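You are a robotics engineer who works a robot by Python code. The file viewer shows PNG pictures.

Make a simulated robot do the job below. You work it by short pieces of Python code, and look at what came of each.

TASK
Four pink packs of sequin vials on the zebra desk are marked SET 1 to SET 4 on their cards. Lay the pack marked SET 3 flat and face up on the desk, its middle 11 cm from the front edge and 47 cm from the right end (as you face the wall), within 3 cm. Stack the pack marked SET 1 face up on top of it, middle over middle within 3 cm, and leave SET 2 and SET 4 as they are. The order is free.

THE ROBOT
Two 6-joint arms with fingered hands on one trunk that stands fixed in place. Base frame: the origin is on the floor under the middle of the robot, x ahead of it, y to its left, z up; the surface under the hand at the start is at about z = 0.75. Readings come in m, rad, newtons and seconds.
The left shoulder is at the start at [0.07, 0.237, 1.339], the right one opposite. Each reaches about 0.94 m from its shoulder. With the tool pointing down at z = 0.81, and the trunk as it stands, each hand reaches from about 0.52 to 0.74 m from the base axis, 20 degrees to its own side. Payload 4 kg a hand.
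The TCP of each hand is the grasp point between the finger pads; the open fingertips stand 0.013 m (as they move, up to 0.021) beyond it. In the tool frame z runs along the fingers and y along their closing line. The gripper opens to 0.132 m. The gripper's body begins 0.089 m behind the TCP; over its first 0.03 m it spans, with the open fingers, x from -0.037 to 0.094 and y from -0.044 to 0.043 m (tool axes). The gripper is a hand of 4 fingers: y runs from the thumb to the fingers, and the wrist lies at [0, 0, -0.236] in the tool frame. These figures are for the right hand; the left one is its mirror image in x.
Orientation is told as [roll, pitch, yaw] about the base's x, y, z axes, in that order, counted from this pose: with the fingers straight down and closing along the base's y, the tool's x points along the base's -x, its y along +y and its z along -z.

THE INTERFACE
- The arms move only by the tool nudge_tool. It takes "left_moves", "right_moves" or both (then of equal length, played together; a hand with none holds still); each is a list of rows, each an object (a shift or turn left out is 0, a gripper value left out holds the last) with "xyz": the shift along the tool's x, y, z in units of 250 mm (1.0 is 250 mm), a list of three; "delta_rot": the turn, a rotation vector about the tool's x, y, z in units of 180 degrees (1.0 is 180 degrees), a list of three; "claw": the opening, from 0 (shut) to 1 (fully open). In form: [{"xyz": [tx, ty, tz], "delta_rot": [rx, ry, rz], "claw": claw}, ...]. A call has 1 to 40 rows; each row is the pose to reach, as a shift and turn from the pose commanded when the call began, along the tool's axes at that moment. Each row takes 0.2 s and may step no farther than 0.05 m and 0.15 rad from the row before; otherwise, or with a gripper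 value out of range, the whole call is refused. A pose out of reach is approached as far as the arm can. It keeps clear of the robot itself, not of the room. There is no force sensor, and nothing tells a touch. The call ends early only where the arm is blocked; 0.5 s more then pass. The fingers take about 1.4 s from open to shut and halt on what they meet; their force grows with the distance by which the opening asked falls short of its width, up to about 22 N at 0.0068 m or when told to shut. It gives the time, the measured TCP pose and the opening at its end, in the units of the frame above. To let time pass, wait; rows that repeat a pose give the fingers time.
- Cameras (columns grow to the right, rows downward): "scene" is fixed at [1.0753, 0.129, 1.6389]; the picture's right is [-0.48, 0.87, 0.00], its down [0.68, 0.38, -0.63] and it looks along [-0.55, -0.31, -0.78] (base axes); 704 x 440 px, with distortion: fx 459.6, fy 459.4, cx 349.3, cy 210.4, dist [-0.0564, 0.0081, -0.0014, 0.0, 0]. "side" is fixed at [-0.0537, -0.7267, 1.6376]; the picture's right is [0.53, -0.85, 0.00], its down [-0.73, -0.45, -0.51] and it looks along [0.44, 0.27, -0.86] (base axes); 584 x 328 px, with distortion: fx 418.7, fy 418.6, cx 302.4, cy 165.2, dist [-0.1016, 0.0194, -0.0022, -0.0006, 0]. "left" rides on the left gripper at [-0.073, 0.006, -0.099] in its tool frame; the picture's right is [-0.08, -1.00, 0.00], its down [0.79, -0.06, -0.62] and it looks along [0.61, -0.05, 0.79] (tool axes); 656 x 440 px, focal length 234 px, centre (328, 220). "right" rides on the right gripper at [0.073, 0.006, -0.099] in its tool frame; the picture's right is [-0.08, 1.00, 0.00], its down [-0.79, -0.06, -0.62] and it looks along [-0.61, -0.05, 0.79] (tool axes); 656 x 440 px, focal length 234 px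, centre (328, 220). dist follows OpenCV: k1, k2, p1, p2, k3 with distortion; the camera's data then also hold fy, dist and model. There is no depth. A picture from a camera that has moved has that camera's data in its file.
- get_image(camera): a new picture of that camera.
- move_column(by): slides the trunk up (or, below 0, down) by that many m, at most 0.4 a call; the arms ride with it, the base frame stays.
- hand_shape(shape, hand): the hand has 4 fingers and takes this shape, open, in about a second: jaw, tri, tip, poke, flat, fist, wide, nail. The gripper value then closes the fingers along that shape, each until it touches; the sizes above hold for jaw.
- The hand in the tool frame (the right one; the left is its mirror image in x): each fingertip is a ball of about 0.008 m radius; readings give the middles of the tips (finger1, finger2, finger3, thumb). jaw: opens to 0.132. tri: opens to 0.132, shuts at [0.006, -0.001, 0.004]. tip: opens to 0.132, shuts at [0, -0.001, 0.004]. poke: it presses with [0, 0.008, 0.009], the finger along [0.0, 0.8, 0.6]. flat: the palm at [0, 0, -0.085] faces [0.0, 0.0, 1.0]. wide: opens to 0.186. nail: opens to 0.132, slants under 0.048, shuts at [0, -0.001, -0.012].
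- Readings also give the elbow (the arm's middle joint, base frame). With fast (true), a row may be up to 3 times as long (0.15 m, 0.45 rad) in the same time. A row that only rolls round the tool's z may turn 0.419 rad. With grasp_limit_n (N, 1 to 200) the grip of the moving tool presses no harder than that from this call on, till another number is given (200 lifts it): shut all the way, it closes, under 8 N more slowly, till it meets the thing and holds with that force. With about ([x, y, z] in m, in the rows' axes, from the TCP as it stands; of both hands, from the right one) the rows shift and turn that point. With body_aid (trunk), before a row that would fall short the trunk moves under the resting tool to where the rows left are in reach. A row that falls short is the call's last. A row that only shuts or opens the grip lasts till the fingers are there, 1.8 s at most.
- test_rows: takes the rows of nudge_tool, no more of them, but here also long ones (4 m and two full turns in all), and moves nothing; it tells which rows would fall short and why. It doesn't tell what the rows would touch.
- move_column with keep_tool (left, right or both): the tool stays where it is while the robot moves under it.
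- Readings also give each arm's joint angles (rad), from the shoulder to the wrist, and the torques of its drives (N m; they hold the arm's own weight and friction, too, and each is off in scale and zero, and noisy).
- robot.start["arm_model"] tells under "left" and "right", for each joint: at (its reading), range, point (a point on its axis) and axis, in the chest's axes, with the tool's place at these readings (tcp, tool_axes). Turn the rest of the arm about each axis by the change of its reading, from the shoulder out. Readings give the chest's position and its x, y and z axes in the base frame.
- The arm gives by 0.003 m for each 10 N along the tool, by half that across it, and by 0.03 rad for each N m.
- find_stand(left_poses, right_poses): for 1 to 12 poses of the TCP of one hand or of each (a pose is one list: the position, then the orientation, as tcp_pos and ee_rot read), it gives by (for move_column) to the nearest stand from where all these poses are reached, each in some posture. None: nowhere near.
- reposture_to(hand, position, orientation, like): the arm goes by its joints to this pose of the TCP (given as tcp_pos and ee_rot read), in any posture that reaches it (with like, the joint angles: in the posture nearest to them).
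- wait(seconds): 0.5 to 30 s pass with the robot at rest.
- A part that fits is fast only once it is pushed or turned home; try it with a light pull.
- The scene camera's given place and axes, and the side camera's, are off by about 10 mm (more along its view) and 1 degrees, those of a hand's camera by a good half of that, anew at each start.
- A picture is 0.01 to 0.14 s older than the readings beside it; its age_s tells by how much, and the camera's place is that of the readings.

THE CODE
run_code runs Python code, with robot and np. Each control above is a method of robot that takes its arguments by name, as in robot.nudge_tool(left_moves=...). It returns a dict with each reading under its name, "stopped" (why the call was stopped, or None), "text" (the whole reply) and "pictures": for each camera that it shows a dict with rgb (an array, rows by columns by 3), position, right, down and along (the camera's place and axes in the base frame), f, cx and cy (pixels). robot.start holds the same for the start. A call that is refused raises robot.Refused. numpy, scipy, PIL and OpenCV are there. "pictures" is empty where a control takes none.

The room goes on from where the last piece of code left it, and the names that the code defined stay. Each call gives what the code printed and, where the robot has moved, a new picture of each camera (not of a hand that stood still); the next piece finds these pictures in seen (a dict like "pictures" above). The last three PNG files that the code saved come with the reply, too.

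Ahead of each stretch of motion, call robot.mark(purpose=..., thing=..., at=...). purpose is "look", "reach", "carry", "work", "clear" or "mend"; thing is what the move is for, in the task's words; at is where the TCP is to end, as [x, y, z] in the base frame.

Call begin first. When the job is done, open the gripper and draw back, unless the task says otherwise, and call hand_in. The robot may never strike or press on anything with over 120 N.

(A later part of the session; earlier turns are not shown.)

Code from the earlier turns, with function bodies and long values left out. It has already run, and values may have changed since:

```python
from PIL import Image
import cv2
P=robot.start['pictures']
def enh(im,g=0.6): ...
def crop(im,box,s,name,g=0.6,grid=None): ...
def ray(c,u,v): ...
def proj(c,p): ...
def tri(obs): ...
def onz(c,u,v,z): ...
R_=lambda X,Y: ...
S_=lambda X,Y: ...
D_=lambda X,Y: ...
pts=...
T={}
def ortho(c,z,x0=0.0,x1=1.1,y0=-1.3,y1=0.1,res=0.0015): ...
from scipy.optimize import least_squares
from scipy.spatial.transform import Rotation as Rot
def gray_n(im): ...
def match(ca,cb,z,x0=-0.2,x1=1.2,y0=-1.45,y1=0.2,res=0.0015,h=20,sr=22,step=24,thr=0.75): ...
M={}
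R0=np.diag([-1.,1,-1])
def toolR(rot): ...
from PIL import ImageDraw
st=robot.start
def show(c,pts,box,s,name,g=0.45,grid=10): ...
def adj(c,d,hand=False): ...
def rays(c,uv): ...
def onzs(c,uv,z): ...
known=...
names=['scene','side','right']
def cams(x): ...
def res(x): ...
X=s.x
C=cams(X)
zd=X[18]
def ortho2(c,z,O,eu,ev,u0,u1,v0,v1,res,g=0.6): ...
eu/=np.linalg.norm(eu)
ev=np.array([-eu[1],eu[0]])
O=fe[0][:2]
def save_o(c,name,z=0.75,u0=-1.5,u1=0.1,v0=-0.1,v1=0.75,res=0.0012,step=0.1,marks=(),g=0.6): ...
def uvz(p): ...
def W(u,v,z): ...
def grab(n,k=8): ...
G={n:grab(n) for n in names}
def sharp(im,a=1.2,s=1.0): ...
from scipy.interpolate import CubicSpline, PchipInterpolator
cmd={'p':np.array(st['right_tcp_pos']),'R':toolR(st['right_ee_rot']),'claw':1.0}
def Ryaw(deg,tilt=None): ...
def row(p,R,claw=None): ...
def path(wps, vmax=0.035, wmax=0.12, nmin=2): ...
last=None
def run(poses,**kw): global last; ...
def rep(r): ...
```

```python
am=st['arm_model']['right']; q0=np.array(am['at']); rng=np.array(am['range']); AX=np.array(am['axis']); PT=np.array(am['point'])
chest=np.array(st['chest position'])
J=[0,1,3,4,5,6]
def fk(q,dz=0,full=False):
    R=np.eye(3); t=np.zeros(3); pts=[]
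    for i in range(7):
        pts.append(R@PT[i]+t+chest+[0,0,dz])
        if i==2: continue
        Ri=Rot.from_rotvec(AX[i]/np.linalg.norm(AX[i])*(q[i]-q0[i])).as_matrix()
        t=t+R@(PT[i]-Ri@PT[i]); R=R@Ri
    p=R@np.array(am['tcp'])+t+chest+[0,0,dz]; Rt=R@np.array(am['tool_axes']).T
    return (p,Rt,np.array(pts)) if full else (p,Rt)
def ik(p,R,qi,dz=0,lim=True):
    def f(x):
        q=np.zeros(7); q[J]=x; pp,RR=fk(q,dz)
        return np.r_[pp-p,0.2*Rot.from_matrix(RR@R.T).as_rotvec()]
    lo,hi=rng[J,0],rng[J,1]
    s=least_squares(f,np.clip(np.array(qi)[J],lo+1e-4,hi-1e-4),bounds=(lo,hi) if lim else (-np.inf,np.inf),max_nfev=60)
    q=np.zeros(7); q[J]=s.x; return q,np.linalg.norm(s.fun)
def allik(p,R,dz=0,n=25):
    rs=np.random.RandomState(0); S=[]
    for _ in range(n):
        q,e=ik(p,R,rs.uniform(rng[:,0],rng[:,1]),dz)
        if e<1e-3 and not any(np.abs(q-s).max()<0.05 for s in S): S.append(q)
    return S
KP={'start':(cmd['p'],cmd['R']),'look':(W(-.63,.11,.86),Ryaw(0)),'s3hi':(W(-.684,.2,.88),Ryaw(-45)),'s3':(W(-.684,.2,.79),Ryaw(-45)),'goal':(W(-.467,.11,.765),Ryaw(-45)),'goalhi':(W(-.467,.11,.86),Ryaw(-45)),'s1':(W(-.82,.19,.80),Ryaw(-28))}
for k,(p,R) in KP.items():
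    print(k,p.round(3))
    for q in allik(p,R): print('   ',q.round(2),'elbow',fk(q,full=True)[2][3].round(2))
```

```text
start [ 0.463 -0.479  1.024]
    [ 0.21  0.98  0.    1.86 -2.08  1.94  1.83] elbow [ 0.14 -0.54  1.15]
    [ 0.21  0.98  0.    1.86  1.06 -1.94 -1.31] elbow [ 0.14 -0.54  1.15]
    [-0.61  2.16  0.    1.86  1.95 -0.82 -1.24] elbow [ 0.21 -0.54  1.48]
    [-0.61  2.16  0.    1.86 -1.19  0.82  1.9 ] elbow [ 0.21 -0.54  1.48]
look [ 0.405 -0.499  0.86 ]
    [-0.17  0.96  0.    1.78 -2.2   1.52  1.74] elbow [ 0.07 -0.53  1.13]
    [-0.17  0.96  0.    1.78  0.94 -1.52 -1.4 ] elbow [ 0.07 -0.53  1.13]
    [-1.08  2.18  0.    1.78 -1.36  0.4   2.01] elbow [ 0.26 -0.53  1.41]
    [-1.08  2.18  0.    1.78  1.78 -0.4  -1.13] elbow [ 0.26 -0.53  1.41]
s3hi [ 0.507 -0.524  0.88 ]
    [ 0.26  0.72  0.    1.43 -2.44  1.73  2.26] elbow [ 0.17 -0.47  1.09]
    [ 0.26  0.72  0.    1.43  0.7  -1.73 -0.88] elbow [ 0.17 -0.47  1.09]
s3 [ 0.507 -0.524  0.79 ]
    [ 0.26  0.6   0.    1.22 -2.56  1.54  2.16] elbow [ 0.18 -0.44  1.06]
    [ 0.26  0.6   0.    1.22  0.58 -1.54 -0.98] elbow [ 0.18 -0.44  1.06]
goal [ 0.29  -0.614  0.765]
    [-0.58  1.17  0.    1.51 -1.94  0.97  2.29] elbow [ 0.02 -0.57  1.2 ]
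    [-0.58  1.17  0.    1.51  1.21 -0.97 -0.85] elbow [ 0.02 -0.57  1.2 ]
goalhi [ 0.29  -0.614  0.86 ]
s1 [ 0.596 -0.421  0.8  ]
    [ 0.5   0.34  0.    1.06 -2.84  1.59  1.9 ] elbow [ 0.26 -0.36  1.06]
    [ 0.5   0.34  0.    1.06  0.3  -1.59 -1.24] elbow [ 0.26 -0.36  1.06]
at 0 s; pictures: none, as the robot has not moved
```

```python
KP['s1hi']=(W(-.82,.19,.88),Ryaw(-28)); KP['s1tilt']=(W(-.82,.19,.80),Ryaw(-28,np.r_[ev,0]*-0.3))
for dz in(-0.1,-0.15,-0.2,-0.25,-0.3):
    print('dz',dz); 
    for k,(p,R) in KP.items():
        if k=='start': continue
        q,e=ik(p,R,q0,dz); print('  ',k,q[J].round(2),round(e,4),fk(q,dz,True)[2][3].round(2))
print('stool feet',uvz(onz(C['side'],164,48,0)),uvz(onz(C['side'],219,38,0)),'left hand',uvz(st['left_tcp_pos']))
print('stool seat',[uvz(onz(C['right'],635,262,z)).round(2) for z in(.45,.6)])
print(robot.find_stand(right_poses=[list(p)+list(Rot.from_matrix(R@R0).as_euler('xyz')) for k,(p,R) in KP.items()])['text'])
```

```text
dz -0.1
   look [-0.54  1.76  1.93 -1.61  1.01  2.  ] 0.0 [ 0.13 -0.59  1.28]
   s3hi [-0.88  2.31  1.58 -0.84  0.68  2.36] 0.0 [ 0.27 -0.5   1.37]
   s3 [-1.15  2.4   1.47 -0.62  0.48  2.22] 0.004 [ 0.32 -0.48  1.32]
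   goal [-0.76  1.57  1.59 -1.57  0.93  2.37] 0.0369 [ 0.09 -0.6   1.22]
   goalhi [-0.49  1.57  1.58 -1.54  1.36  2.35] 0.0747 [ 0.1  -0.6   1.22]
   s1 [-1.15  2.57  1.48 -0.17  0.39  1.67] 0.0477 [ 0.36 -0.43  1.33]
   s1hi [-0.98  2.57  1.53 -0.37  0.54  1.88] 0.0345 [ 0.34 -0.43  1.38]
   s1tilt [-1.13  2.57  1.49 -0.45  0.47  1.93] 0.0916 [ 0.35 -0.43  1.34]
dz -0.15
   look [-0.27  1.57  1.96 -1.67  1.35  1.97] 0.0075 [ 0.1  -0.6   1.18]
   s3hi [-0.73  2.26  1.62 -0.91  0.81  2.41] 0.0 [ 0.25 -0.51  1.34]
   s3 [-1.01  2.35  1.53 -0.75  0.59  2.3 ] 0.0 [ 0.3  -0.49  1.3 ]
   goal [-0.62  1.57  1.58 -1.55  1.17  2.36] 0.059 [ 0.09 -0.6   1.17]
   goalhi [-0.34  1.57  1.57 -1.54  1.56  2.35] 0.0877 [ 0.1  -0.6   1.18]
   s1 [-1.05  2.57  1.51 -0.31  0.48  1.81] 0.0386 [ 0.35 -0.43  1.31]
   s1hi [-0.87  2.57  1.56 -0.44  0.63  1.95] 0.0297 [ 0.32 -0.43  1.36]
   s1tilt [-1.02  2.57  1.53 -0.55  0.56  2.02] 0.0834 [ 0.34 -0.43  1.32]
dz -0.2
   look [-0.12  1.57  1.97 -1.61  1.51  1.97] 0.0135 [ 0.1  -0.6   1.14]
   s3hi [-0.6   2.24  1.64 -0.94  0.93  2.42] 0.0 [ 0.22 -0.52  1.31]
   s3 [-0.85  2.3   1.59 -0.86  0.71  2.37] 0.0 [ 0.27 -0.5   1.27]
   goal [-0.47  1.57  1.57 -1.54  1.38  2.35] 0.0762 [ 0.1  -0.6   1.12]
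   goalhi [-0.19  1.57  1.56 -1.54  1.74  2.35] 0.0962 [ 0.1  -0.6   1.13]
   s1 [-0.94  2.57  1.54 -0.41  0.57  1.91] 0.0323 [ 0.33 -0.43  1.29]
   s1hi [-0.77  2.57  1.57 -0.47  0.73  1.98] 0.0274 [ 0.3  -0.43  1.33]
   s1tilt [-0.92  2.57  1.56 -0.59  0.65  2.07] 0.0776 [ 0.33 -0.43  1.3 ]
dz -0.25
   look [ 0.02  1.57  1.97 -1.56  1.65  1.97] 0.0151 [ 0.1  -0.6   1.09]
   s3hi [-0.49  2.24  1.64 -0.93  1.04  2.41] 0.0 [ 0.2  -0.52  1.27]
   s3 [-0.71  2.26  1.62 -0.92  0.83  2.41] 0.0 [ 0.24 -0.51  1.24]
   goal [-0.33  1.57  1.57 -1.54  1.58  2.35] 0.0888 [ 0.1  -0.6   1.08]
   goalhi [-0.03  1.57  1.56 -1.54  1.91  2.35] 0.0998 [ 0.1  -0.6   1.09]
   s1 [-0.83  2.57  1.56 -0.46  0.67  1.97] 0.0285 [ 0.31 -0.43  1.27]
   s1hi [-0.67  2.57  1.57 -0.48  0.83  2.  ] 0.0274 [ 0.28 -0.43  1.31]
   s1tilt [-0.82  2.57  1.58 -0.62  0.75  2.09] 0.0741 [ 0.31 -0.43  1.27]
dz -0.3
   look [ 0.16  1.57  1.96 -1.5   1.77  1.97] 0.0123 [ 0.1  -0.6   1.04]
   s3hi [-0.4   2.27  1.61 -0.89  1.15  2.39] 0.0 [ 0.19 -0.51  1.24]
   s3 [-0.58  2.24  1.64 -0.94  0.95  2.42] 0.0 [ 0.22 -0.52  1.21]
   goal [-0.17  1.57  1.56 -1.54  1.76  2.35] 0.0968 [ 0.1  -0.6   1.03]
   goalhi [ 0.09  1.61  1.56 -1.5   2.01  2.36] 0.0982 [ 0.1  -0.59  1.06]
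   s1 [-0.73  2.57  1.57 -0.48  0.77  1.99] 0.0271 [ 0.29 -0.43  1.24]
   s1hi [-0.58  2.57  1.56 -0.48  0.92  2.  ] 0.0298 [ 0.26 -0.43  1.27]
   s1tilt [-0.72  2.57  1.59 -0.62  0.85  2.09] 0.0728 [ 0.29 -0.43  1.24]
stool feet [-2.00636085 -0.3861394   0.        ] [-2.0067481 -0.0790172  0.       ] left hand [-1.35709269 -0.20397261  0.7865    ]
stool seat [array([-2.1 , -0.21,  0.45]), array([-1.78, -0.14,  0.6 ])]
by: None
at 0 s; pictures: scene, side
```

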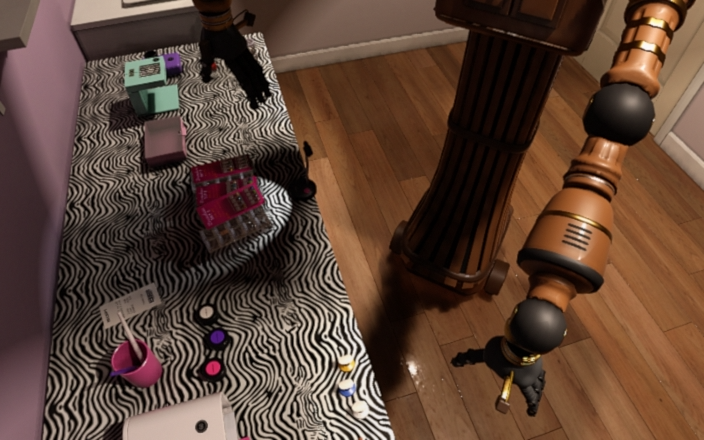

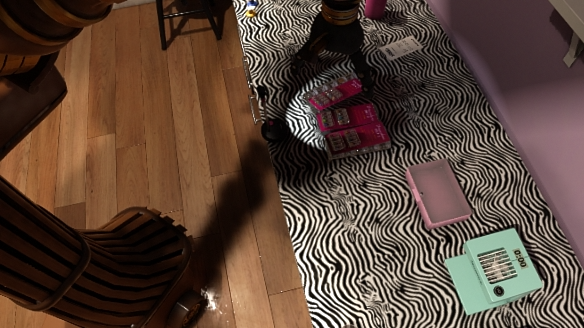

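```python
qa=np.array([0.26,0.72,0,1.43,-2.44,1.73,2.26]); qb=np.array([0.26,0.72,0,1.43,0.7,-1.73,-0.88])
KP['goal1']=(W(-.467,.11,.80),Ryaw(-45)); KP['goalhi']=(W(-.467,.11,.85),Ryaw(-45)); KP['goalhi2']=(W(-.467,.11,.90),Ryaw(-45))
KP['s1tilt2']=(W(-.82,.19,.80),Ryaw(-28,np.r_[ev,0]*0.3))
for dz in(0,0.05,0.08,0.11):
    print('dz',dz); 
    for k,(p,R) in KP.items():
        q,e=ik(p,R,qa,dz); q2,e2=ik(p,R,qb,dz); print('  ',k,q[J].round(2),round(e,4),'|',q2[J].round(2),round(e2,4))
print('tilt check (tool z in u,v,z)',[KP['s1tilt'][1][:2,2]@eu,KP['s1tilt'][1][:2,2]@ev,KP['s1tilt'][1][2,2]])
```

```text
dz 0
   start [ 0.21  0.98  1.86 -2.08  1.94  1.83] 0.0 | [ 0.21  0.98  1.86  1.06 -1.94 -1.31] 0.0
   look [-0.17  0.96  1.78 -2.2   1.52  1.74] 0.0 | [-0.17  0.96  1.78  0.94 -1.52 -1.4 ] 0.0
   s3hi [ 0.26  0.72  1.43 -2.44  1.73  2.26] 0.0 | [ 0.26  0.72  1.43  0.7  -1.73 -0.88] 0.0
   s3 [ 0.26  0.6   1.22 -2.56  1.54  2.16] 0.0 | [ 0.26  0.6   1.22  0.58 -1.54 -0.98] 0.0
   goal [-0.58  1.17  1.51 -1.94  0.97  2.29] 0.0 | [-0.58  1.17  1.51  1.21 -0.97 -0.85] 0.0
   goalhi [-0.81  1.57  1.6  -1.58  0.86  2.38] 0.0291 | [-0.81  1.57  1.6   1.56 -0.86 -0.76] 0.0291
   s1 [ 0.5   0.34  1.06 -2.84  1.59  1.9 ] 0.0 | [ 0.5   0.34  1.06  0.3  -1.59 -1.24] 0.0
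   s1hi [ 0.52  0.39  1.27 -2.8   1.8   1.94] 0.0 | [ 0.52  0.39  1.27  0.34 -1.8  -1.2 ] 0.0
   s1tilt [ 0.56  0.34  0.99 -2.86  1.67  1.88] 0.0513 | [ 0.68  0.22  0.8  -0.07 -1.66 -1.24] 0.0
   goal1 [-0.86  1.49  1.6  -1.68  0.71  2.41] 0.0 | [-0.87  1.5   1.6   1.46 -0.71 -0.73] 0.0
   goalhi2 [-0.66  1.57  1.59 -1.56  1.1   2.36] 0.053 | [-0.66  1.57  1.59  1.58 -1.1  -0.78] 0.053
   s1tilt2 [ 0.36  0.47  1.18 -2.46  1.41  1.87] 0.0 | [ 0.36  0.47  1.18  0.68 -1.41 -1.27] 0.0
dz 0.05
   start [ 0.15  0.92  1.82 -2.18  1.86  1.77] 0.0 | [ 0.15  0.92  1.82  0.96 -1.86 -1.37] 0.0
   look [-0.14  0.83  1.67 -2.32  1.49  1.64] 0.0 | [-0.14  0.83  1.67  0.82 -1.49 -1.5 ] 0.0
   s3hi [ 0.25  0.65  1.32 -2.51  1.63  2.21] 0.0 | [ 0.25  0.65  1.32  0.63 -1.63 -0.93] 0.0
   s3 [ 0.3   0.54  1.05 -2.62  1.42  2.09] 0.0 | [ 0.3   0.54  1.05  0.52 -1.42 -1.05] 0.0
   goal [-0.41  0.96  1.36 -2.09  1.04  2.15] 0.0 | [-0.42  0.96  1.36  1.05 -1.04 -0.99] 0.0
   goalhi [-0.86  1.49  1.6  -1.68  0.71  2.41] 0.0 | [-0.87  1.5   1.6   1.46 -0.71 -0.73] 0.0
   s1 [ 0.53  0.31  0.88 -2.86  1.44  1.86] 0.0014 | [ 0.53  0.31  0.88  0.27 -1.44 -1.28] 0.0
   s1hi [ 0.5   0.36  1.15 -2.83  1.68  1.92] 0.0 | [ 0.5   0.36  1.15  0.31 -1.68 -1.23] 0.0
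   s1tilt [ 0.58  0.33  0.81 -2.86  1.51  1.85] 0.0558 | [ 0.77  0.2   0.49 -0.1  -1.44 -1.21] 0.0
   goal1 [-0.52  1.09  1.47 -1.99  1.    2.25] 0.0 | [-0.52  1.09  1.47  1.15 -1.   -0.89] 0.0
   goalhi2 [-0.81  1.57  1.6  -1.58  0.86  2.38] 0.0291 | [-0.81  1.57  1.6   1.56 -0.86 -0.76] 0.0291
   s1tilt2 [ 0.39  0.42  1.   -2.48  1.29  1.78] 0.0 | [ 0.39  0.42  1.    0.66 -1.29 -1.36] 0.0
dz 0.08
   start [ 0.12  0.87  1.78 -2.24  1.82  1.74] 0.0 | [ 0.12  0.87  1.78  0.9  -1.82 -1.4 ] 0.0
   look [-0.12  0.75  1.59 -2.39  1.46  1.59] 0.0 | [-0.12  0.75  1.59  0.75 -1.46 -1.56] 0.0
   s3hi [ 0.26  0.62  1.25 -2.55  1.56  2.17] 0.0 | [ 0.26  0.62  1.25  0.59 -1.56 -0.97] 0.0
   s3 [ 0.33  0.51  0.92 -2.65  1.33  2.05] 0.0 | [ 0.33  0.51  0.92  0.49 -1.33 -1.09] 0.0
   goal [-0.33  0.86  1.25 -2.16  1.04  2.07] 0.0 | [-0.33  0.86  1.25  0.98 -1.04 -1.07] 0.0
   goalhi [-0.61  1.2   1.53 -1.91  0.95  2.3 ] 0.0 | [-0.61  1.2   1.53  1.23 -0.95 -0.84] 0.0
   s1 [ 0.57  0.3   0.73 -2.86  1.33  1.83] 0.0037 | [ 0.57  0.29  0.72  0.25 -1.33 -1.31] 0.0
   s1hi [ 0.5   0.34  1.06 -2.84  1.59  1.9 ] 0.0 | [ 0.5   0.34  1.06  0.3  -1.59 -1.24] 0.0
   s1tilt [ 0.61  0.31  0.67 -2.86  1.4   1.82] 0.0586 | [ 0.88  0.19  0.18 -0.13 -1.23 -1.19] 0.0053
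   goal1 [-0.43  0.97  1.37 -2.08  1.04  2.17] 0.0 | [-0.43  0.97  1.37  1.06 -1.04 -0.97] 0.0
   goalhi2 [-0.89  1.57  1.6  -1.6   0.72  2.4 ] 0.0119 | [-0.89  1.57  1.6   1.54 -0.72 -0.74] 0.0119
   s1tilt2 [ 0.43  0.4   0.87 -2.49  1.2   1.72] 0.0 | [ 0.43  0.4   0.87  0.65 -1.2  -1.42] 0.0
dz 0.11
   start [ 0.1   0.82  1.74 -2.3   1.78  1.7 ] 0.0 | [ 0.1   0.82  1.74  0.84 -1.78 -1.45] 0.0
   look [-0.1   0.69  1.51 -2.45  1.42  1.53] 0.0 | [-0.1   0.69  1.51  0.7  -1.42 -1.61] 0.0
   s3hi [ 0.27  0.58  1.16 -2.58  1.49  2.13] 0.0 | [ 0.27  0.58  1.16  0.56 -1.49 -1.01] 0.0
   s3 [ 0.39  0.48  0.76 -2.68  1.23  2.  ] 0.0 | [ 0.39  0.48  0.76  0.47 -1.23 -1.14] 0.0
   goal [-0.25  0.78  1.12 -2.21  1.02  1.99] 0.0 | [-0.25  0.78  1.12  0.93 -1.02 -1.15] 0.0
   goalhi [-0.49  1.05  1.44 -2.02  1.02  2.22] 0.0 | [-0.49  1.05  1.44  1.12 -1.02 -0.92] 0.0
   s1 [ 0.64  0.29  0.52 -2.86  1.18  1.78] 0.0059 | [ 0.66  0.28  0.49  0.24 -1.18 -1.35] 0.0
   s1hi [ 0.52  0.32  0.96 -2.86  1.5   1.88] 0.0 | [ 0.52  0.32  0.96  0.28 -1.5  -1.27] 0.0
   s1tilt [ 0.65  0.3   0.51 -2.86  1.26  1.78] 0.0617 | [ 0.84  0.19  0.18 -0.12 -1.15 -1.18] 0.0171
   goal1 [-0.35  0.88  1.27 -2.15  1.04  2.09] 0.0 | [-0.35  0.88  1.27  0.99 -1.04 -1.06] 0.0
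   goalhi2 [-0.73  1.35  1.58 -1.8   0.84  2.37] 0.0 | [-0.73  1.35  1.58  1.34 -0.84 -0.78] 0.0
   s1tilt2 [ 0.48  0.37  0.69 -2.49  1.1   1.64] 0.0 | [ 0.48  0.37  0.69  0.65 -1.1  -1.5 ] 0.0
tilt check (tool z in u,v,z) [np.float64(0.29552020666133955), np.float64(3.031994752911874e-17), np.float64(-0.9553364891256059)]
at 0 s; pictures: none, as the robot has not moved
```

```python
dz=0.06
HP=np.array([[0,0,0.013],[0,.085,.013],[0,-.085,.013],[.04,.082,.013],[-.04,.082,.013],[.094,0,-.089],[.094,0,-.12],[0,0,-.236]])
for nm,qs in(('a',qa),('b',qb)):
  for tgt in((W(-.63,.11,.90),Ryaw(0)),(W(-.63,.13,.96),Ryaw(0))):
    q1,e=ik(*tgt,qs,dz); print(nm,q1.round(2),e)
    for a in np.linspace(0,1,9):
        p,R,pts_=fk(q0+(q1-q0)*a,dz,True); H=np.array([uvz(p+R@h) for h in HP])
        print('   ',round(a,2),uvz(p).round(3),'tilt',np.degrees(np.arccos(-R[2,2])).round(0),'minz',H[:,2].min().round(3),'lampdist',np.linalg.norm(H-[-.789,.005,.9],axis=1).min().round(3),'elb',uvz(pts_[3]).round(2))
```

```text
a [-0.16  0.9   0.    1.73 -2.25  1.51  1.7 ] 5.2773523890343785e-12
    0.0 [-0.684  0.136  1.083] tilt 0.0 minz 1.07 lampdist 0.19 elb [-0.46 -0.    1.54]
    0.12 [-0.657  0.147  1.073] tilt 1.0 minz 1.06 lampdist 0.194 elb [-0.42 -0.01  1.51]
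    0.25 [-0.633  0.154  1.057] tilt 2.0 minz 1.043 lampdist 0.195 elb [-0.38 -0.02  1.47]
    0.38 [-0.615  0.157  1.036] tilt 2.0 minz 1.021 lampdist 0.191 elb [-0.36 -0.03  1.42]
    0.5 [-0.602  0.156  1.012] tilt 2.0 minz 0.996 lampdist 0.184 elb [-0.34 -0.04  1.37]
    0.62 [-0.597  0.15   0.984] tilt 2.0 minz 0.968 lampdist 0.172 elb [-0.33 -0.06  1.32]
    0.75 [-0.6    0.141  0.955] tilt 2.0 minz 0.94 lampdist 0.154 elb [-0.34 -0.08  1.27]
    0.88 [-0.611  0.127  0.927] tilt 1.0 minz 0.912 lampdist 0.131 elb [-0.35 -0.1   1.22]
code14:9: RuntimeWarning: invalid value encountered in arccos
  print('   ',round(a,2),uvz(p).round(3),'tilt',np.degrees(np.arccos(-R[2,2])).round(0),'minz',H[:,2].min().round(3),'lampdist',np.linalg.norm(H-[-.789,.005,.9],axis=1).min().round(3),'elb',uvz(pts_[3]).round(2))
    1.0 [-0.63  0.11  0.9 ] tilt nan minz 0.887 lampdist 0.106 elb [-0.38 -0.12  1.18]
a [-0.12  1.05  0.    1.78 -2.11  1.55  1.75] 3.281848430477364e-11
    0.0 [-0.684  0.136  1.083] tilt 0.0 minz 1.07 lampdist 0.19 elb [-0.46 -0.    1.54]
    0.12 [-0.66   0.145  1.079] tilt 0.0 minz 1.065 lampdist 0.196 elb [-0.42 -0.01  1.51]
    0.25 [-0.639  0.151  1.069] tilt 1.0 minz 1.055 lampdist 0.199 elb [-0.39 -0.02  1.48]
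    0.38 [-0.623  0.154  1.056] tilt 1.0 minz 1.041 lampdist 0.199 elb [-0.37 -0.03  1.44]
    0.5 [-0.612  0.154  1.039] tilt 1.0 minz 1.024 lampdist 0.194 elb [-0.35 -0.04  1.4 ]
    0.62 [-0.606  0.152  1.02 ] tilt 1.0 minz 1.005 lampdist 0.184 elb [-0.34 -0.05  1.35]
    0.75 [-0.607  0.147  1.   ] tilt 1.0 minz 0.985 lampdist 0.17 elb [-0.34 -0.06  1.31]
    0.88 [-0.615  0.14   0.979] tilt 1.0 minz 0.965 lampdist 0.151 elb [-0.35 -0.07  1.26]
    1.0 [-0.63  0.13  0.96] tilt nan minz 0.947 lampdist 0.127 elb [-0.37 -0.09  1.22]
b [-0.16  0.9   0.    1.74  0.89 -1.51 -1.44] 3.5208554042647295e-14
    0.0 [-0.684  0.136  1.083] tilt 0.0 minz 1.07 lampdist 0.19 elb [-0.46 -0.    1.54]
    0.12 [-0.76   0.147  1.098] tilt 27.0 minz 1.064 lampdist 0.202 elb [-0.42 -0.01  1.51]
    0.25 [-0.802  0.197  1.14 ] tilt 49.0 minz 1.106 lampdist 0.254 elb [-0.38 -0.02  1.47]
    0.38 [-0.791  0.265  1.174] tilt 65.0 minz 1.128 lampdist 0.302 elb [-0.36 -0.03  1.42]
    0.5 [-0.735  0.323  1.17 ] tilt 71.0 minz 1.111 lampdist 0.328 elb [-0.34 -0.04  1.37]
    0.62 [-0.664  0.343  1.119] tilt 65.0 minz 1.072 lampdist 0.327 elb [-0.33 -0.06  1.32]
    0.75 [-0.613  0.31   1.035] tilt 48.0 minz 0.981 lampdist 0.301 elb [-0.34 -0.08  1.27]
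    0.88 [-0.602  0.226  0.95 ] tilt 26.0 minz 0.905 lampdist 0.209 elb [-0.35 -0.1   1.22]
    1.0 [-0.63  0.11  0.9 ] tilt nan minz 0.887 lampdist 0.106 elb [-0.38 -0.12  1.18]
b [-0.12  1.05  0.    1.78  1.04 -1.55 -1.39] 2.501642832142387e-13
    0.0 [-0.684  0.136  1.083] tilt 0.0 minz 1.07 lampdist 0.19 elb [-0.46 -0.    1.54]
    0.12 [-0.765  0.146  1.104] tilt 27.0 minz 1.069 lampdist 0.207 elb [-0.42 -0.01  1.51]
    0.25 [-0.811  0.196  1.153] tilt 50.0 minz 1.118 lampdist 0.268 elb [-0.39 -0.02  1.48]
    0.38 [-0.802  0.265  1.194] tilt 66.0 minz 1.148 lampdist 0.314 elb [-0.37 -0.03  1.44]
    0.5 [-0.747  0.325  1.199] tilt 71.0 minz 1.139 lampdist 0.343 elb [-0.35 -0.04  1.4 ]
    0.62 [-0.677  0.347  1.155] tilt 65.0 minz 1.108 lampdist 0.343 elb [-0.34 -0.05  1.35]
    0.75 [-0.624  0.318  1.079] tilt 48.0 minz 1.027 lampdist 0.32 elb [-0.34 -0.06  1.31]
    0.88 [-0.61   0.239  1.003] tilt 26.0 minz 0.958 lampdist 0.222 elb [-0.35 -0.07  1.26]
    1.0 [-0.63  0.13  0.96] tilt nan minz 0.947 lampdist 0.127 elb [-0.36 -0.09  1.22]
at 0 s; pictures: none, as the robot has not moved
```

```python
crop(G['scene']['rgb'],(0,0,120,160),6,'s.png',g=0.5,grid=20)
crop(G['side']['rgb'],(480,0,584,110),8,'d.png',g=0.5,grid=20)
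def onv(c,u,v,vv):
    o,d=ray(c,u,v); return uvz(o+d*(vv-uvz(o)[1])/(d[:2]@ev))
print('bracket side',onv(C['side'],568,66,.61),onv(C['side'],580,38,.61))
print('bracket right',onv(C['right'],68,392,.61),onv(C['right'],35,438,.61))
for vv in(.4,.45,.5,.61):
    print(vv,'side shelf edge',onv(C['side'],549,1,vv).round(2),onv(C['side'],583,38,vv).round(2),'scene',onv(C['scene'],26,45,vv).round(2),onv(C['scene'],40,0,vv).round(2),onv(C['scene'],0,50,vv).round(2))
```

```text
bracket side [-0.6022733   0.61        1.02859488] [-0.61715989  0.61        1.09021761]
bracket right [-0.61817784  0.61        1.02183788] [-0.61917208  0.61        1.06874201]
0.4 side shelf edge [-0.55  0.4   1.26] [-0.47  0.4   1.26] scene [-0.87  0.4   1.28] [-0.74  0.4   1.28] [-0.95  0.4   1.32]
0.45 side shelf edge [-0.59  0.45  1.22] [-0.5   0.45  1.22] scene [-0.75  0.45  1.22] [-0.59  0.45  1.22] [-0.84  0.45  1.27]
0.5 side shelf edge [-0.64  0.5   1.18] [-0.54  0.5   1.18] scene [-0.63  0.5   1.16] [-0.44  0.5   1.16] [-0.73  0.5   1.21]
0.61 side shelf edge [-0.73  0.61  1.09] [-0.61  0.61  1.1 ] scene [-0.36  0.61  1.02] [-0.12  0.61  1.02] [-0.49  0.61  1.09]
at 0 s; pictures: s.png, d.png
```

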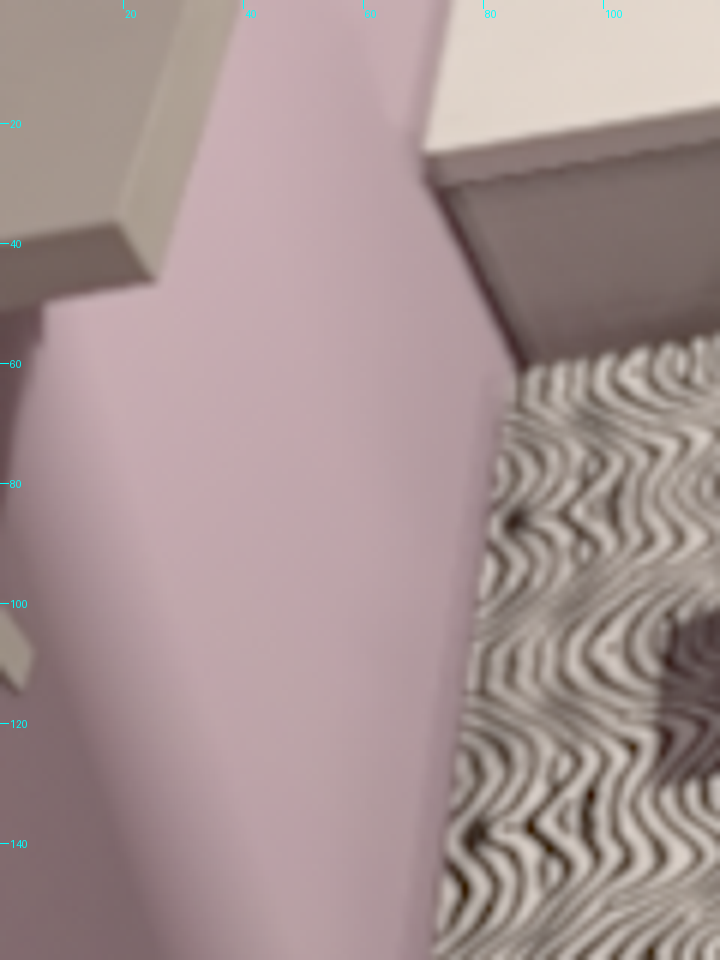

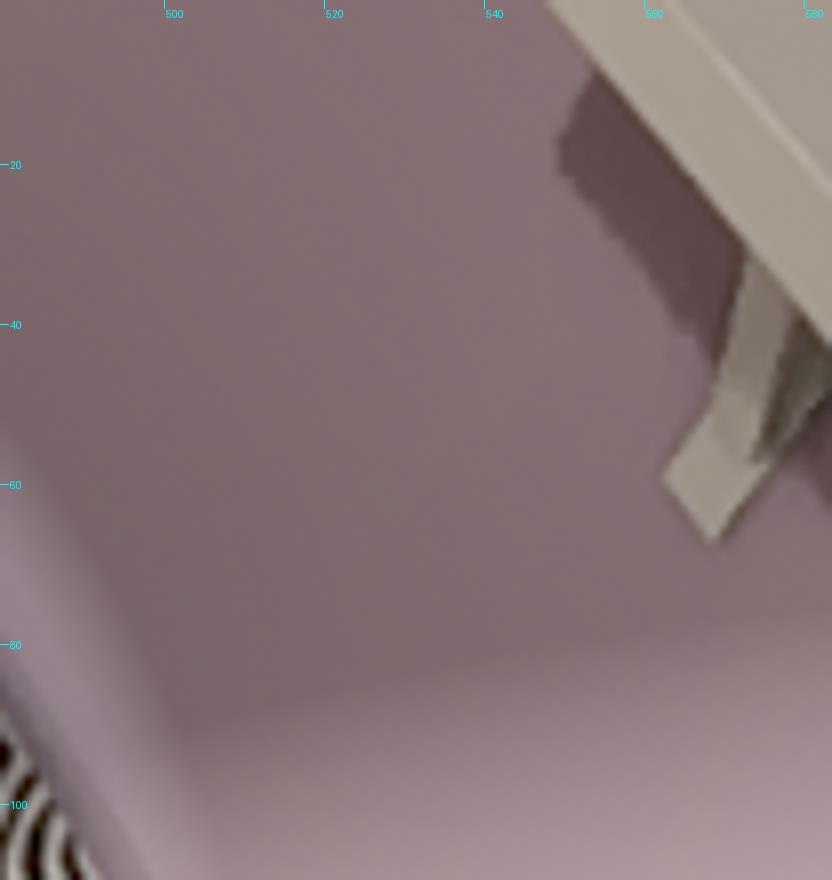

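```python
dz=0.055
pl=W(-.62,.115,.88); Rl=Ryaw(0)
qs_,e=ik(cmd['p'],cmd['R'],q0,dz); q1,e1=ik(pl,Rl,qb,dz); print(qs_.round(2),e,q1.round(2),e1)
mv=max(uvz(fk(qs_+(q1-qs_)*a,dz)[0]+fk(qs_+(q1-qs_)*a,dz)[1]@h)[1] for a in np.linspace(0,1,21) for h in HP); print('max v',mv)
robot.mark(purpose='reach',thing='pack marked SET 3',at=list(map(float,pl)))
r=robot.move_column(by=dz,keep_tool='right'); rep(r); print(r['chest position'],r['left_tcp_pos'])
try:
    r=robot.reposture_to(hand='right',position=list(map(float,pl)),orientation=[0.,0.,0.],like=list(map(float,q1)))
    cmd.update(p=pl,R=Rl); rep(r); print(r['text'])
except robot.Refused as ex: print('refused',ex)
```

```text
[-0.8   2.23  0.    1.81 -1.15  0.65  1.89] 1.7882442214534192e-09 [-0.17  0.9   0.    1.69  0.88 -1.48 -1.48] 5.842987926991223e-14
max v 0.3942493217963737
stopped None t 1.5 uvz [-0.6849  0.1371  1.0232] cmd [-0.6846  0.137   1.0235] rot [0.  0.1 0. ] gap 0.1319
 tips [[0.0233, 0.0739, 0.0061], [-0.0001, 0.0738, 0.0045], [-0.0235, 0.0738, 0.0048], [0.0004, -0.0755, 0.0044]] q [-0.798, 2.229, 0.0, 1.813, -1.159, 0.649, 1.892] tq [15.5, 10.53, 0.24, -2.13, -0.09, 0.08, 0.07]
[0.0008, -0.0001, 1.3936] [0.6987, 0.2377, 0.8407]
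stopped None t 8.1 uvz [-0.62    0.1154  0.8788] cmd [-0.62   0.115  0.88 ] rot [0.  0.1 0.1] gap 0.132
 tips [[0.0233, 0.0739, 0.0061], [-0.0001, 0.0738, 0.0045], [-0.0235, 0.0738, 0.0048], [0.0004, -0.0755, 0.0044]] q [-0.173, 0.899, 0.0, 1.691, 0.887, -1.475, -1.478] tq [7.83, 16.33, 0.17, 5.73, -0.06, -0.1, 0.04]
clock: 8.1
left_tcp_pos: [0.6988, 0.2378, 0.8412]
left_ee_rot: [0.003, -0.002, 0.0]
left_finger_gap: 0.1318
left_shape: jaw
left_fingertips: [[-0.0225, 0.0745, 0.0057], [0.0001, 0.0734, 0.0054], [0.0225, 0.0738, 0.0058], [-0.0001, -0.0759, 0.0038]]
left_joint angles: [1.012, -0.002, 0.0, 0.19, -0.003, -1.201, 1.573]
left_joint torques: [25.45, 1.53, -0.88, 6.62, 0.12, -0.04, -0.27]
left_elbow: [0.3911, 0.2317, 1.2305]
right_tcp_pos: [0.4019, -0.5099, 0.8788]
right_ee_rot: [0.0, 0.002, 0.002]
right_finger_gap: 0.132
right_shape: jaw
right_fingertips: [[0.0233, 0.0739, 0.0061], [-0.0001, 0.0738, 0.0045], [-0.0235, 0.0738, 0.0048], [0.0004, -0.0755, 0.0044]]
right_joint angles: [-0.173, 0.899, 0.0, 1.691, 0.887, -1.475, -1.478]
right_joint torques: [7.83, 16.33, 0.17, 5.73, -0.06, -0.1, 0.04]
right_elbow: [0.0626, -0.5153, 1.171]
trunk travel left (down, up): [-0.877, 0.063]
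chest position: [0.0005, 0.0006, 1.3931]
chest axes: [[1.0, 0.0001, -0.0004], [-0.0001, 1.0, 0.0001], [0.0004, -0.0001, 1.0]]
at 8 s; pictures: scene, right, left, side
```

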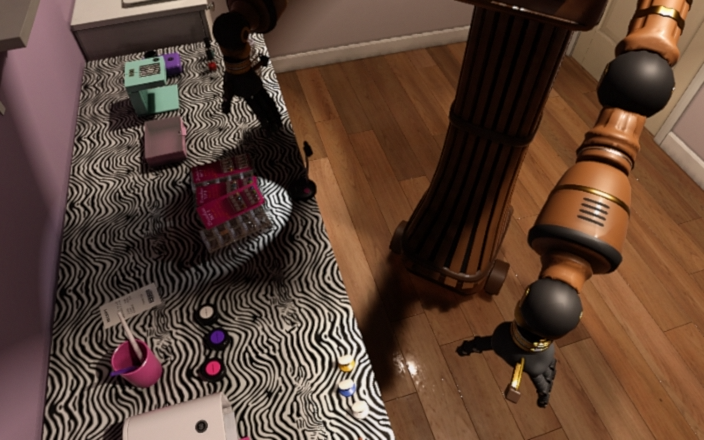

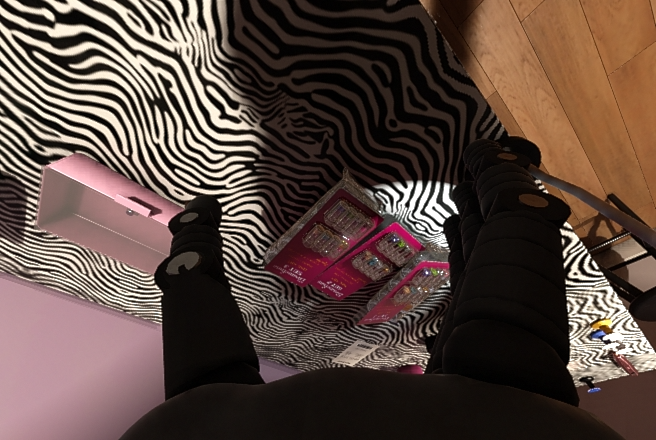

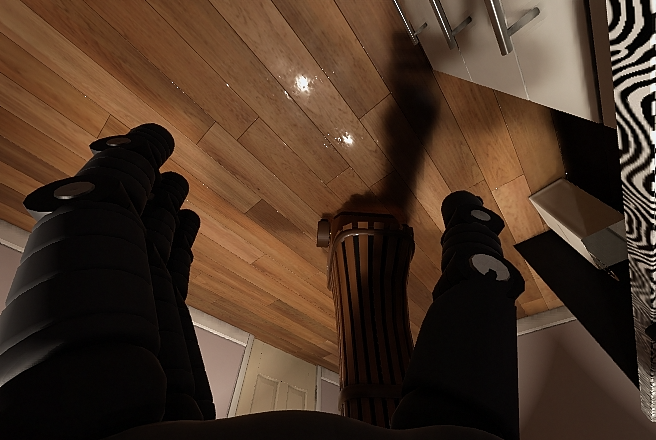

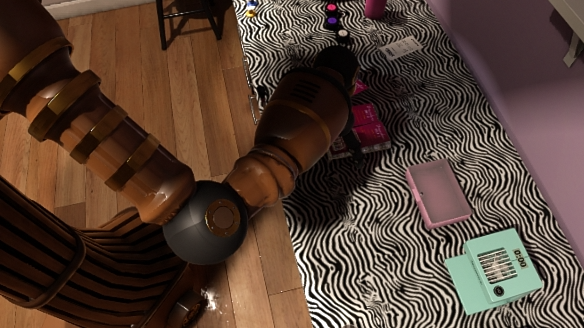

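```python
H1=grab('right',12); S1=grab('scene',4)
h1=adj(H1,X[12:18]); print(uvz(h1['position']))
m=match(C['scene'],h1,zd,sr=8,h=14,step=20); print(len(m),np.median(m[:,6:],0),m[:,6:].std(0))
crop(H1['rgb'],(255,160,460,335),6,'r.png',g=0.5,grid=10)
save_o(h1,'o.png',z=0.785,u0=-0.96,u1=-0.6,v0=0.07,v1=0.34,res=0.0003,step=0.02,g=0.5)
crop(sharp(S1['rgb']),(182,20,292,260),5,'s.png',g=0.5,grid=10)
```

```text
right noise 3.602024634650232 [ 0.3287 -0.5023  0.9767]
scene noise 0.5952125555626804 [1.0753 0.129  1.6389]
[-0.57152141  0.06222819  0.9867519 ]
175 [ 0.0008862  -0.00065535] [0.00098782 0.00103715]
at 8 s; pictures: r.png, o.png, s.png
```

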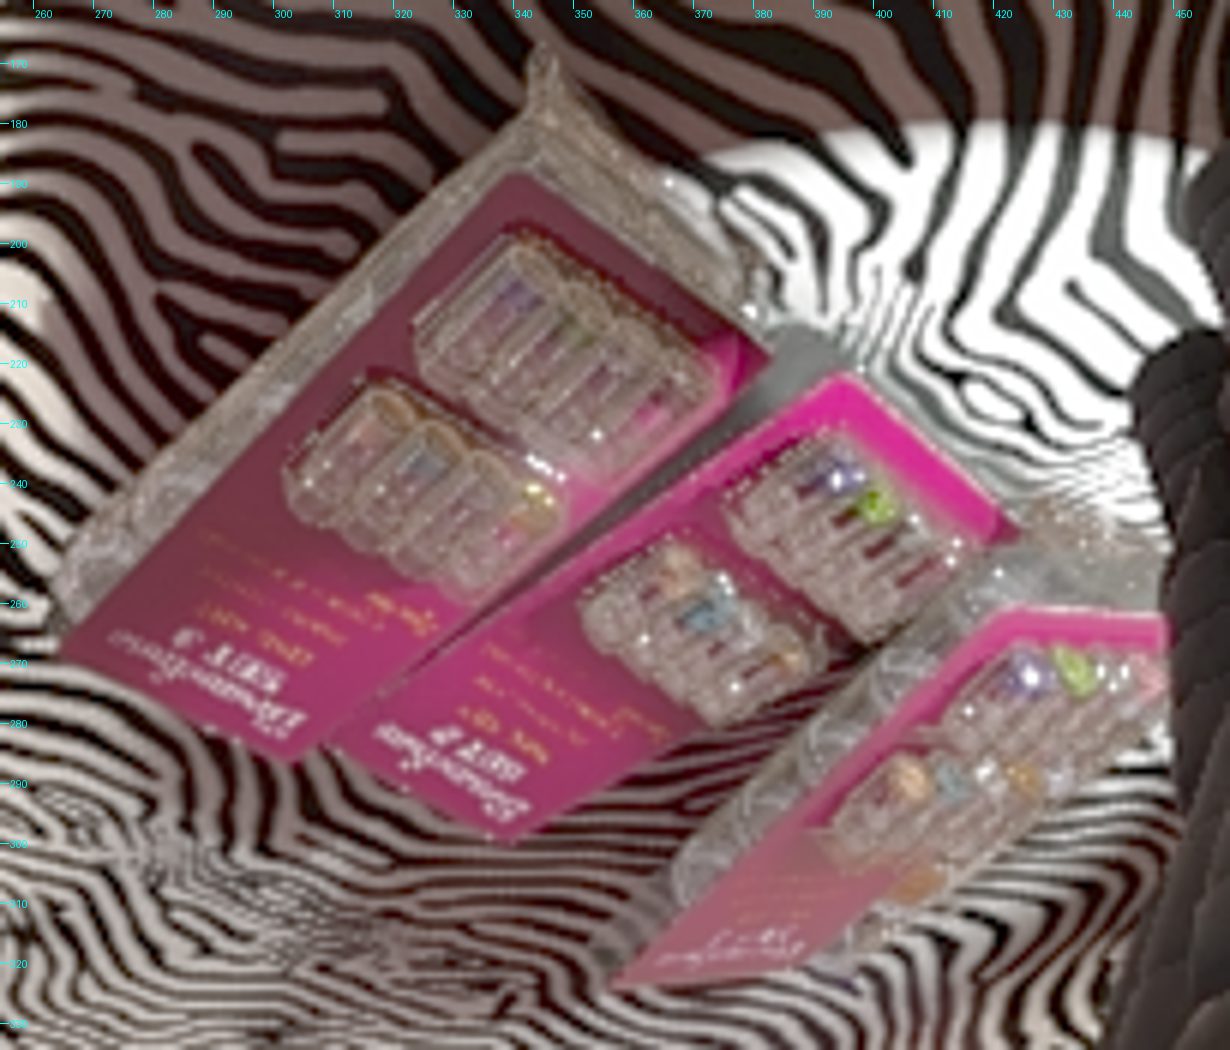

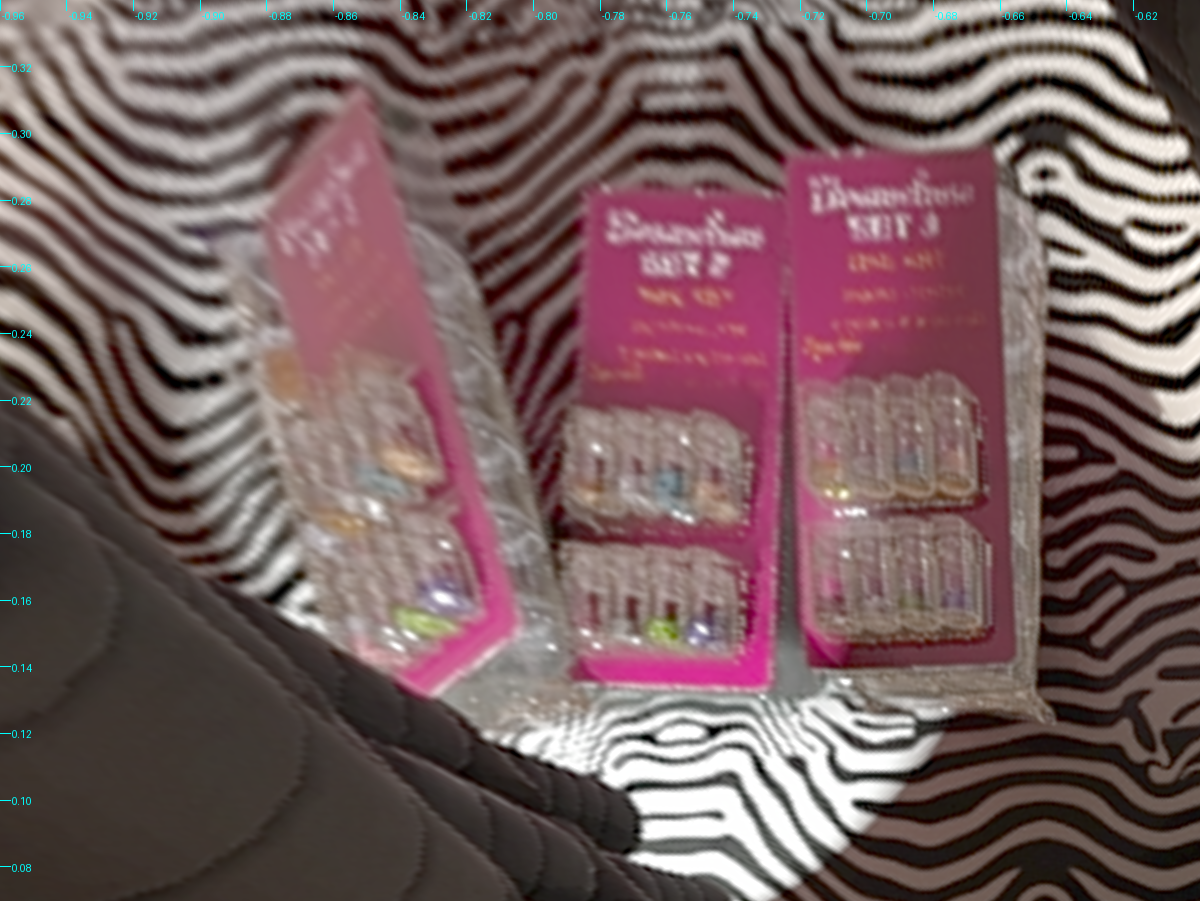

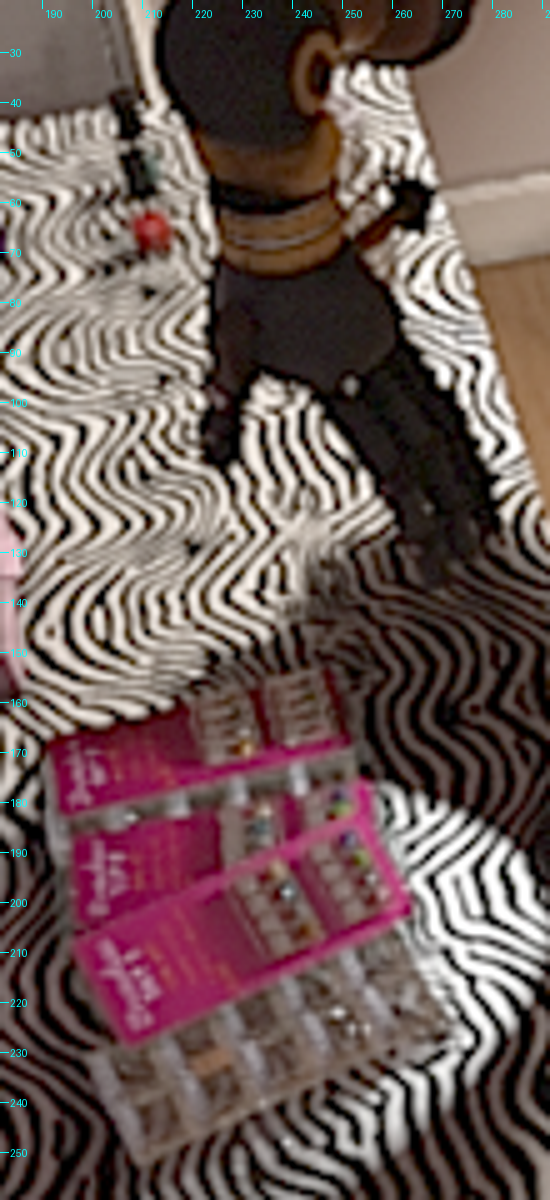

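```python
RAW={'scene':P['scene'],'side':P['side'],'right':P['right'],'h1':H1}
IDX={'scene':0,'side':1,'right':2,'h1':2}
def cams(x):
    out={}; k=0
    for n,c in RAW.items():
        cc=adj(c,x[6*IDX[n]:6*IDX[n]+6])
        if IDX[n]==2: cc=adj(cc,x[19+6*k:25+6*k]); k+=1
        out[n]=cc
    return out
def res(x):
    C=cams(x); z=x[18]; r=[]
    for (a,b),m in M.items():
        r.append(((onzs(C[a],m[:,:2],z)-onzs(C[b],m[:,2:4],z))[:,:2]/0.002).ravel())
    for n,p,uv in known: r.append((proj(C[n],p)[0]-uv)/0.7)
    for i,n in enumerate(names):
        k=0.6 if n=='right' else 1
        r.append(x[6*i:6*i+3]/(np.array([.006,.006,.01])*k*1.5)); r.append(x[6*i+3:6*i+6]/(0.012*k))
    r.append([(z-.75)/.005]); r.append((x[19:].reshape(-1,6)/[.0005,.0005,.0005,.002,.002,.002]).ravel())
    return np.concatenate(r)
def addview(n,raw):
    global X,C,zd
    RAW[n]=raw; IDX[n]=2
    X=np.r_[X,np.zeros(19+6*sum(v==2 for v in IDX.values())-len(X))]; C=cams(X)
    for a in('scene','side','right'):
        m=match(C[a],C[n],zd,sr=6,h=14,step=20)
        if len(m)>5: M[a,n]=m
    s=least_squares(res,X,loss='soft_l1',x_scale=0.01); X=s.x; C=cams(X); zd=X[18]
    print(X[:18].reshape(3,6).round(4),round(zd,4),X[19:].reshape(-1,6).round(4))
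addview('h1',H1)
H_=lambda X_,Y:(255+X_/6-.5,160+Y/6-.5)
p2={'3FR':H_(513,170),'3FL':H_(773,355),'3BL':H_(290,767),'3BR':H_(55,652),'2FR':H_(843,372),'2FL':H_(1022,538),'2BL':H_(512,843),'1FR':H_(1000,607),'1BR':H_(608,988),'1BL':H_(808,978)}
for k,v in pts.items():
    ob=[(C[n],uv) for n,uv in zip(('right','scene','side'),v) if uv and not(k=='1BR' and n=='side')]
    if k in p2: ob.append((C['h1'],p2[k]))
    p,e=tri(ob); T[k]=p; print(k,uvz(p).round(4),e)
for q in '321':
    print(q,[round(np.linalg.norm(T[q+a]-T[q+b]),4) for a,b in(('FR','FL'),('FL','BL'),('BL','BR'),('BR','FR'))])
# thumb and finger joint discs in the tool frame
Rt=toolR(st['right_ee_rot']); tp=np.array(st['right_tcp_pos'])
for nm,a,b in(('thumb j2',(280+684/8-.5,20+555/8-.5),(188.5,217.5)),('thumb j1',(280+646/8-.5,20+443/8-.5),(182,263)),('f j2',(280+112/8-.5,20+378/8-.5),(507,156.5)),('f j1',(280+150/8-.5,20+300/8-.5),(533,200))):
    o,d=ray(C['right'],*b); o=Rt.T@(o-tp); d=Rt.T@d; xx=0.011 if 'th' in nm else 0.033
    print(nm,(o+d*(xx-o[0])/d[0]).round(4),(Rt.T@(tri([(C['side'],a),(C['right'],b)])[0]-tp)).round(4))
```

```text
[[ 0.014   0.0037  0.0158 -0.0078  0.0012  0.0059]
 [-0.0024 -0.0079  0.0225 -0.0045  0.0035  0.0055]
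 [-0.0039  0.007  -0.0064  0.0048  0.0016 -0.0119]] 0.7504 [[ 0.0001  0.0005 -0.0002  0.0007 -0.0005  0.0007]
 [-0.0001 -0.0004  0.0002 -0.0003  0.0006 -0.0014]]
3FR [-0.6526  0.1397  0.7916] [array([0.6, 0.7]), array([-0. , -0.2]), array([-0.2,  0.4]), array([-0.3,  0.4])]
3FL [-0.7094  0.136   0.7947] [array([0.3, 1.3]), array([ 0.3, -0.2]), array([-0.3,  0.6]), array([-0.7,  0.5])]
3BL [-0.7175  0.2819  0.7936] [array([-0.3,  0. ]), array([-0.1,  0. ]), array([-0.2, -0.3]), array([-0. , -0.4])]
3BR [-0.6592  0.2862  0.7921] [array([ 0.2, -0.5]), array([-0.3, -0. ]), array([-0.1, -0.1]), array([-0.1,  0.2])]
2FR [-0.728   0.1331  0.7872] [array([-0.4, -0.5]), array([-0.5,  0.2]), array([-0.8,  0.1]), array([-0.2,  0.9])]
2FL [-0.78    0.1336  0.7922] [array([-0.1, -0.3]), array([-0.1, -0.5]), array([-0.6, -0.4])]
2BL [-0.7849  0.2814  0.7837] [array([-0.3,  0.3]), array([-0.3, -0.1]), array([-0.1, -0.3])]
2BR [-0.7228  0.2784  0.7859] [array([-0.1,  0.1]), array([0.1, 0. ])]
1FR [-0.7723  0.1391  0.8116] [array([-0.1,  0. ]), array([-1.5,  0.1]), array([-1.4,  0.3]), array([0.3, 0.1])]
1FL [-0.8246  0.1251  0.7942] [array([-0.6,  0.9]), array([ 0.5, -0.1]), array([-0. ,  0.2])]
1BL [-0.8681  0.2635  0.7949] [array([ 1.2, -0.1]), array([ 0. , -0.2]), array([-0.1, -0.5]), array([-2.1, -0.7])]
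1BR [-0.8146  0.2798  0.8113] [array([-0.1, -0.2]), array([-0.2, -0. ]), array([ 0.5, -0. ])]
3 [np.float64(0.057), np.float64(0.1462), np.float64(0.0586), np.float64(0.1467)]
2 [np.float64(0.0522), np.float64(0.1482), np.float64(0.0622), np.float64(0.1454)]
1 [np.float64(0.0569), np.float64(0.1451), np.float64(0.0583), np.float64(0.1469)]
thumb j2 [ 0.011  -0.0662 -0.0196] [ 0.0083 -0.0696 -0.0151]
thumb j1 [ 0.011  -0.0546 -0.0481] [ 0.0095 -0.0564 -0.046 ]
f j2 [ 0.033   0.0672 -0.0218] [ 0.0309  0.0706 -0.0166]
f j1 [ 0.033   0.0574 -0.0507] [ 0.0324  0.0586 -0.0491]
at 8 s; pictures: none, as the robot has not moved
```

```python
def draw(c,rgb,segs,box,s,name,g=0.5):
    crop(rgb,box,s,name,g,10); I=Image.open(name); d=ImageDraw.Draw(I)
    for pts_,col in segs:
        uv=proj(c,np.array(pts_)); xy=[((u-box[0]+.5)*s,(v-box[1]+.5)*s) for u,v in uv]
        for x,y in xy: d.ellipse([x-2,y-2,x+2,y+2],fill=col)
    I.save(name)
segs=[([T[k]-[0,0,h] for h in(0,.005,.01,.015,.02,.03,.042)],(0,255,0)) for k in('3FR','3FL','3BR','2FR','2FL')]
draw(C['h1'],H1['rgb'],segs,(315,160,405,235),13,'r.png')
draw(C['h1'],H1['rgb'],segs,(255,205,335,285),13,'r2.png')
draw(C['side'],G['side']['rgb'],segs,(310,115,398,168),13,'d.png')
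```

```text
at 8 s; pictures: r.png, r2.png, d.png
```

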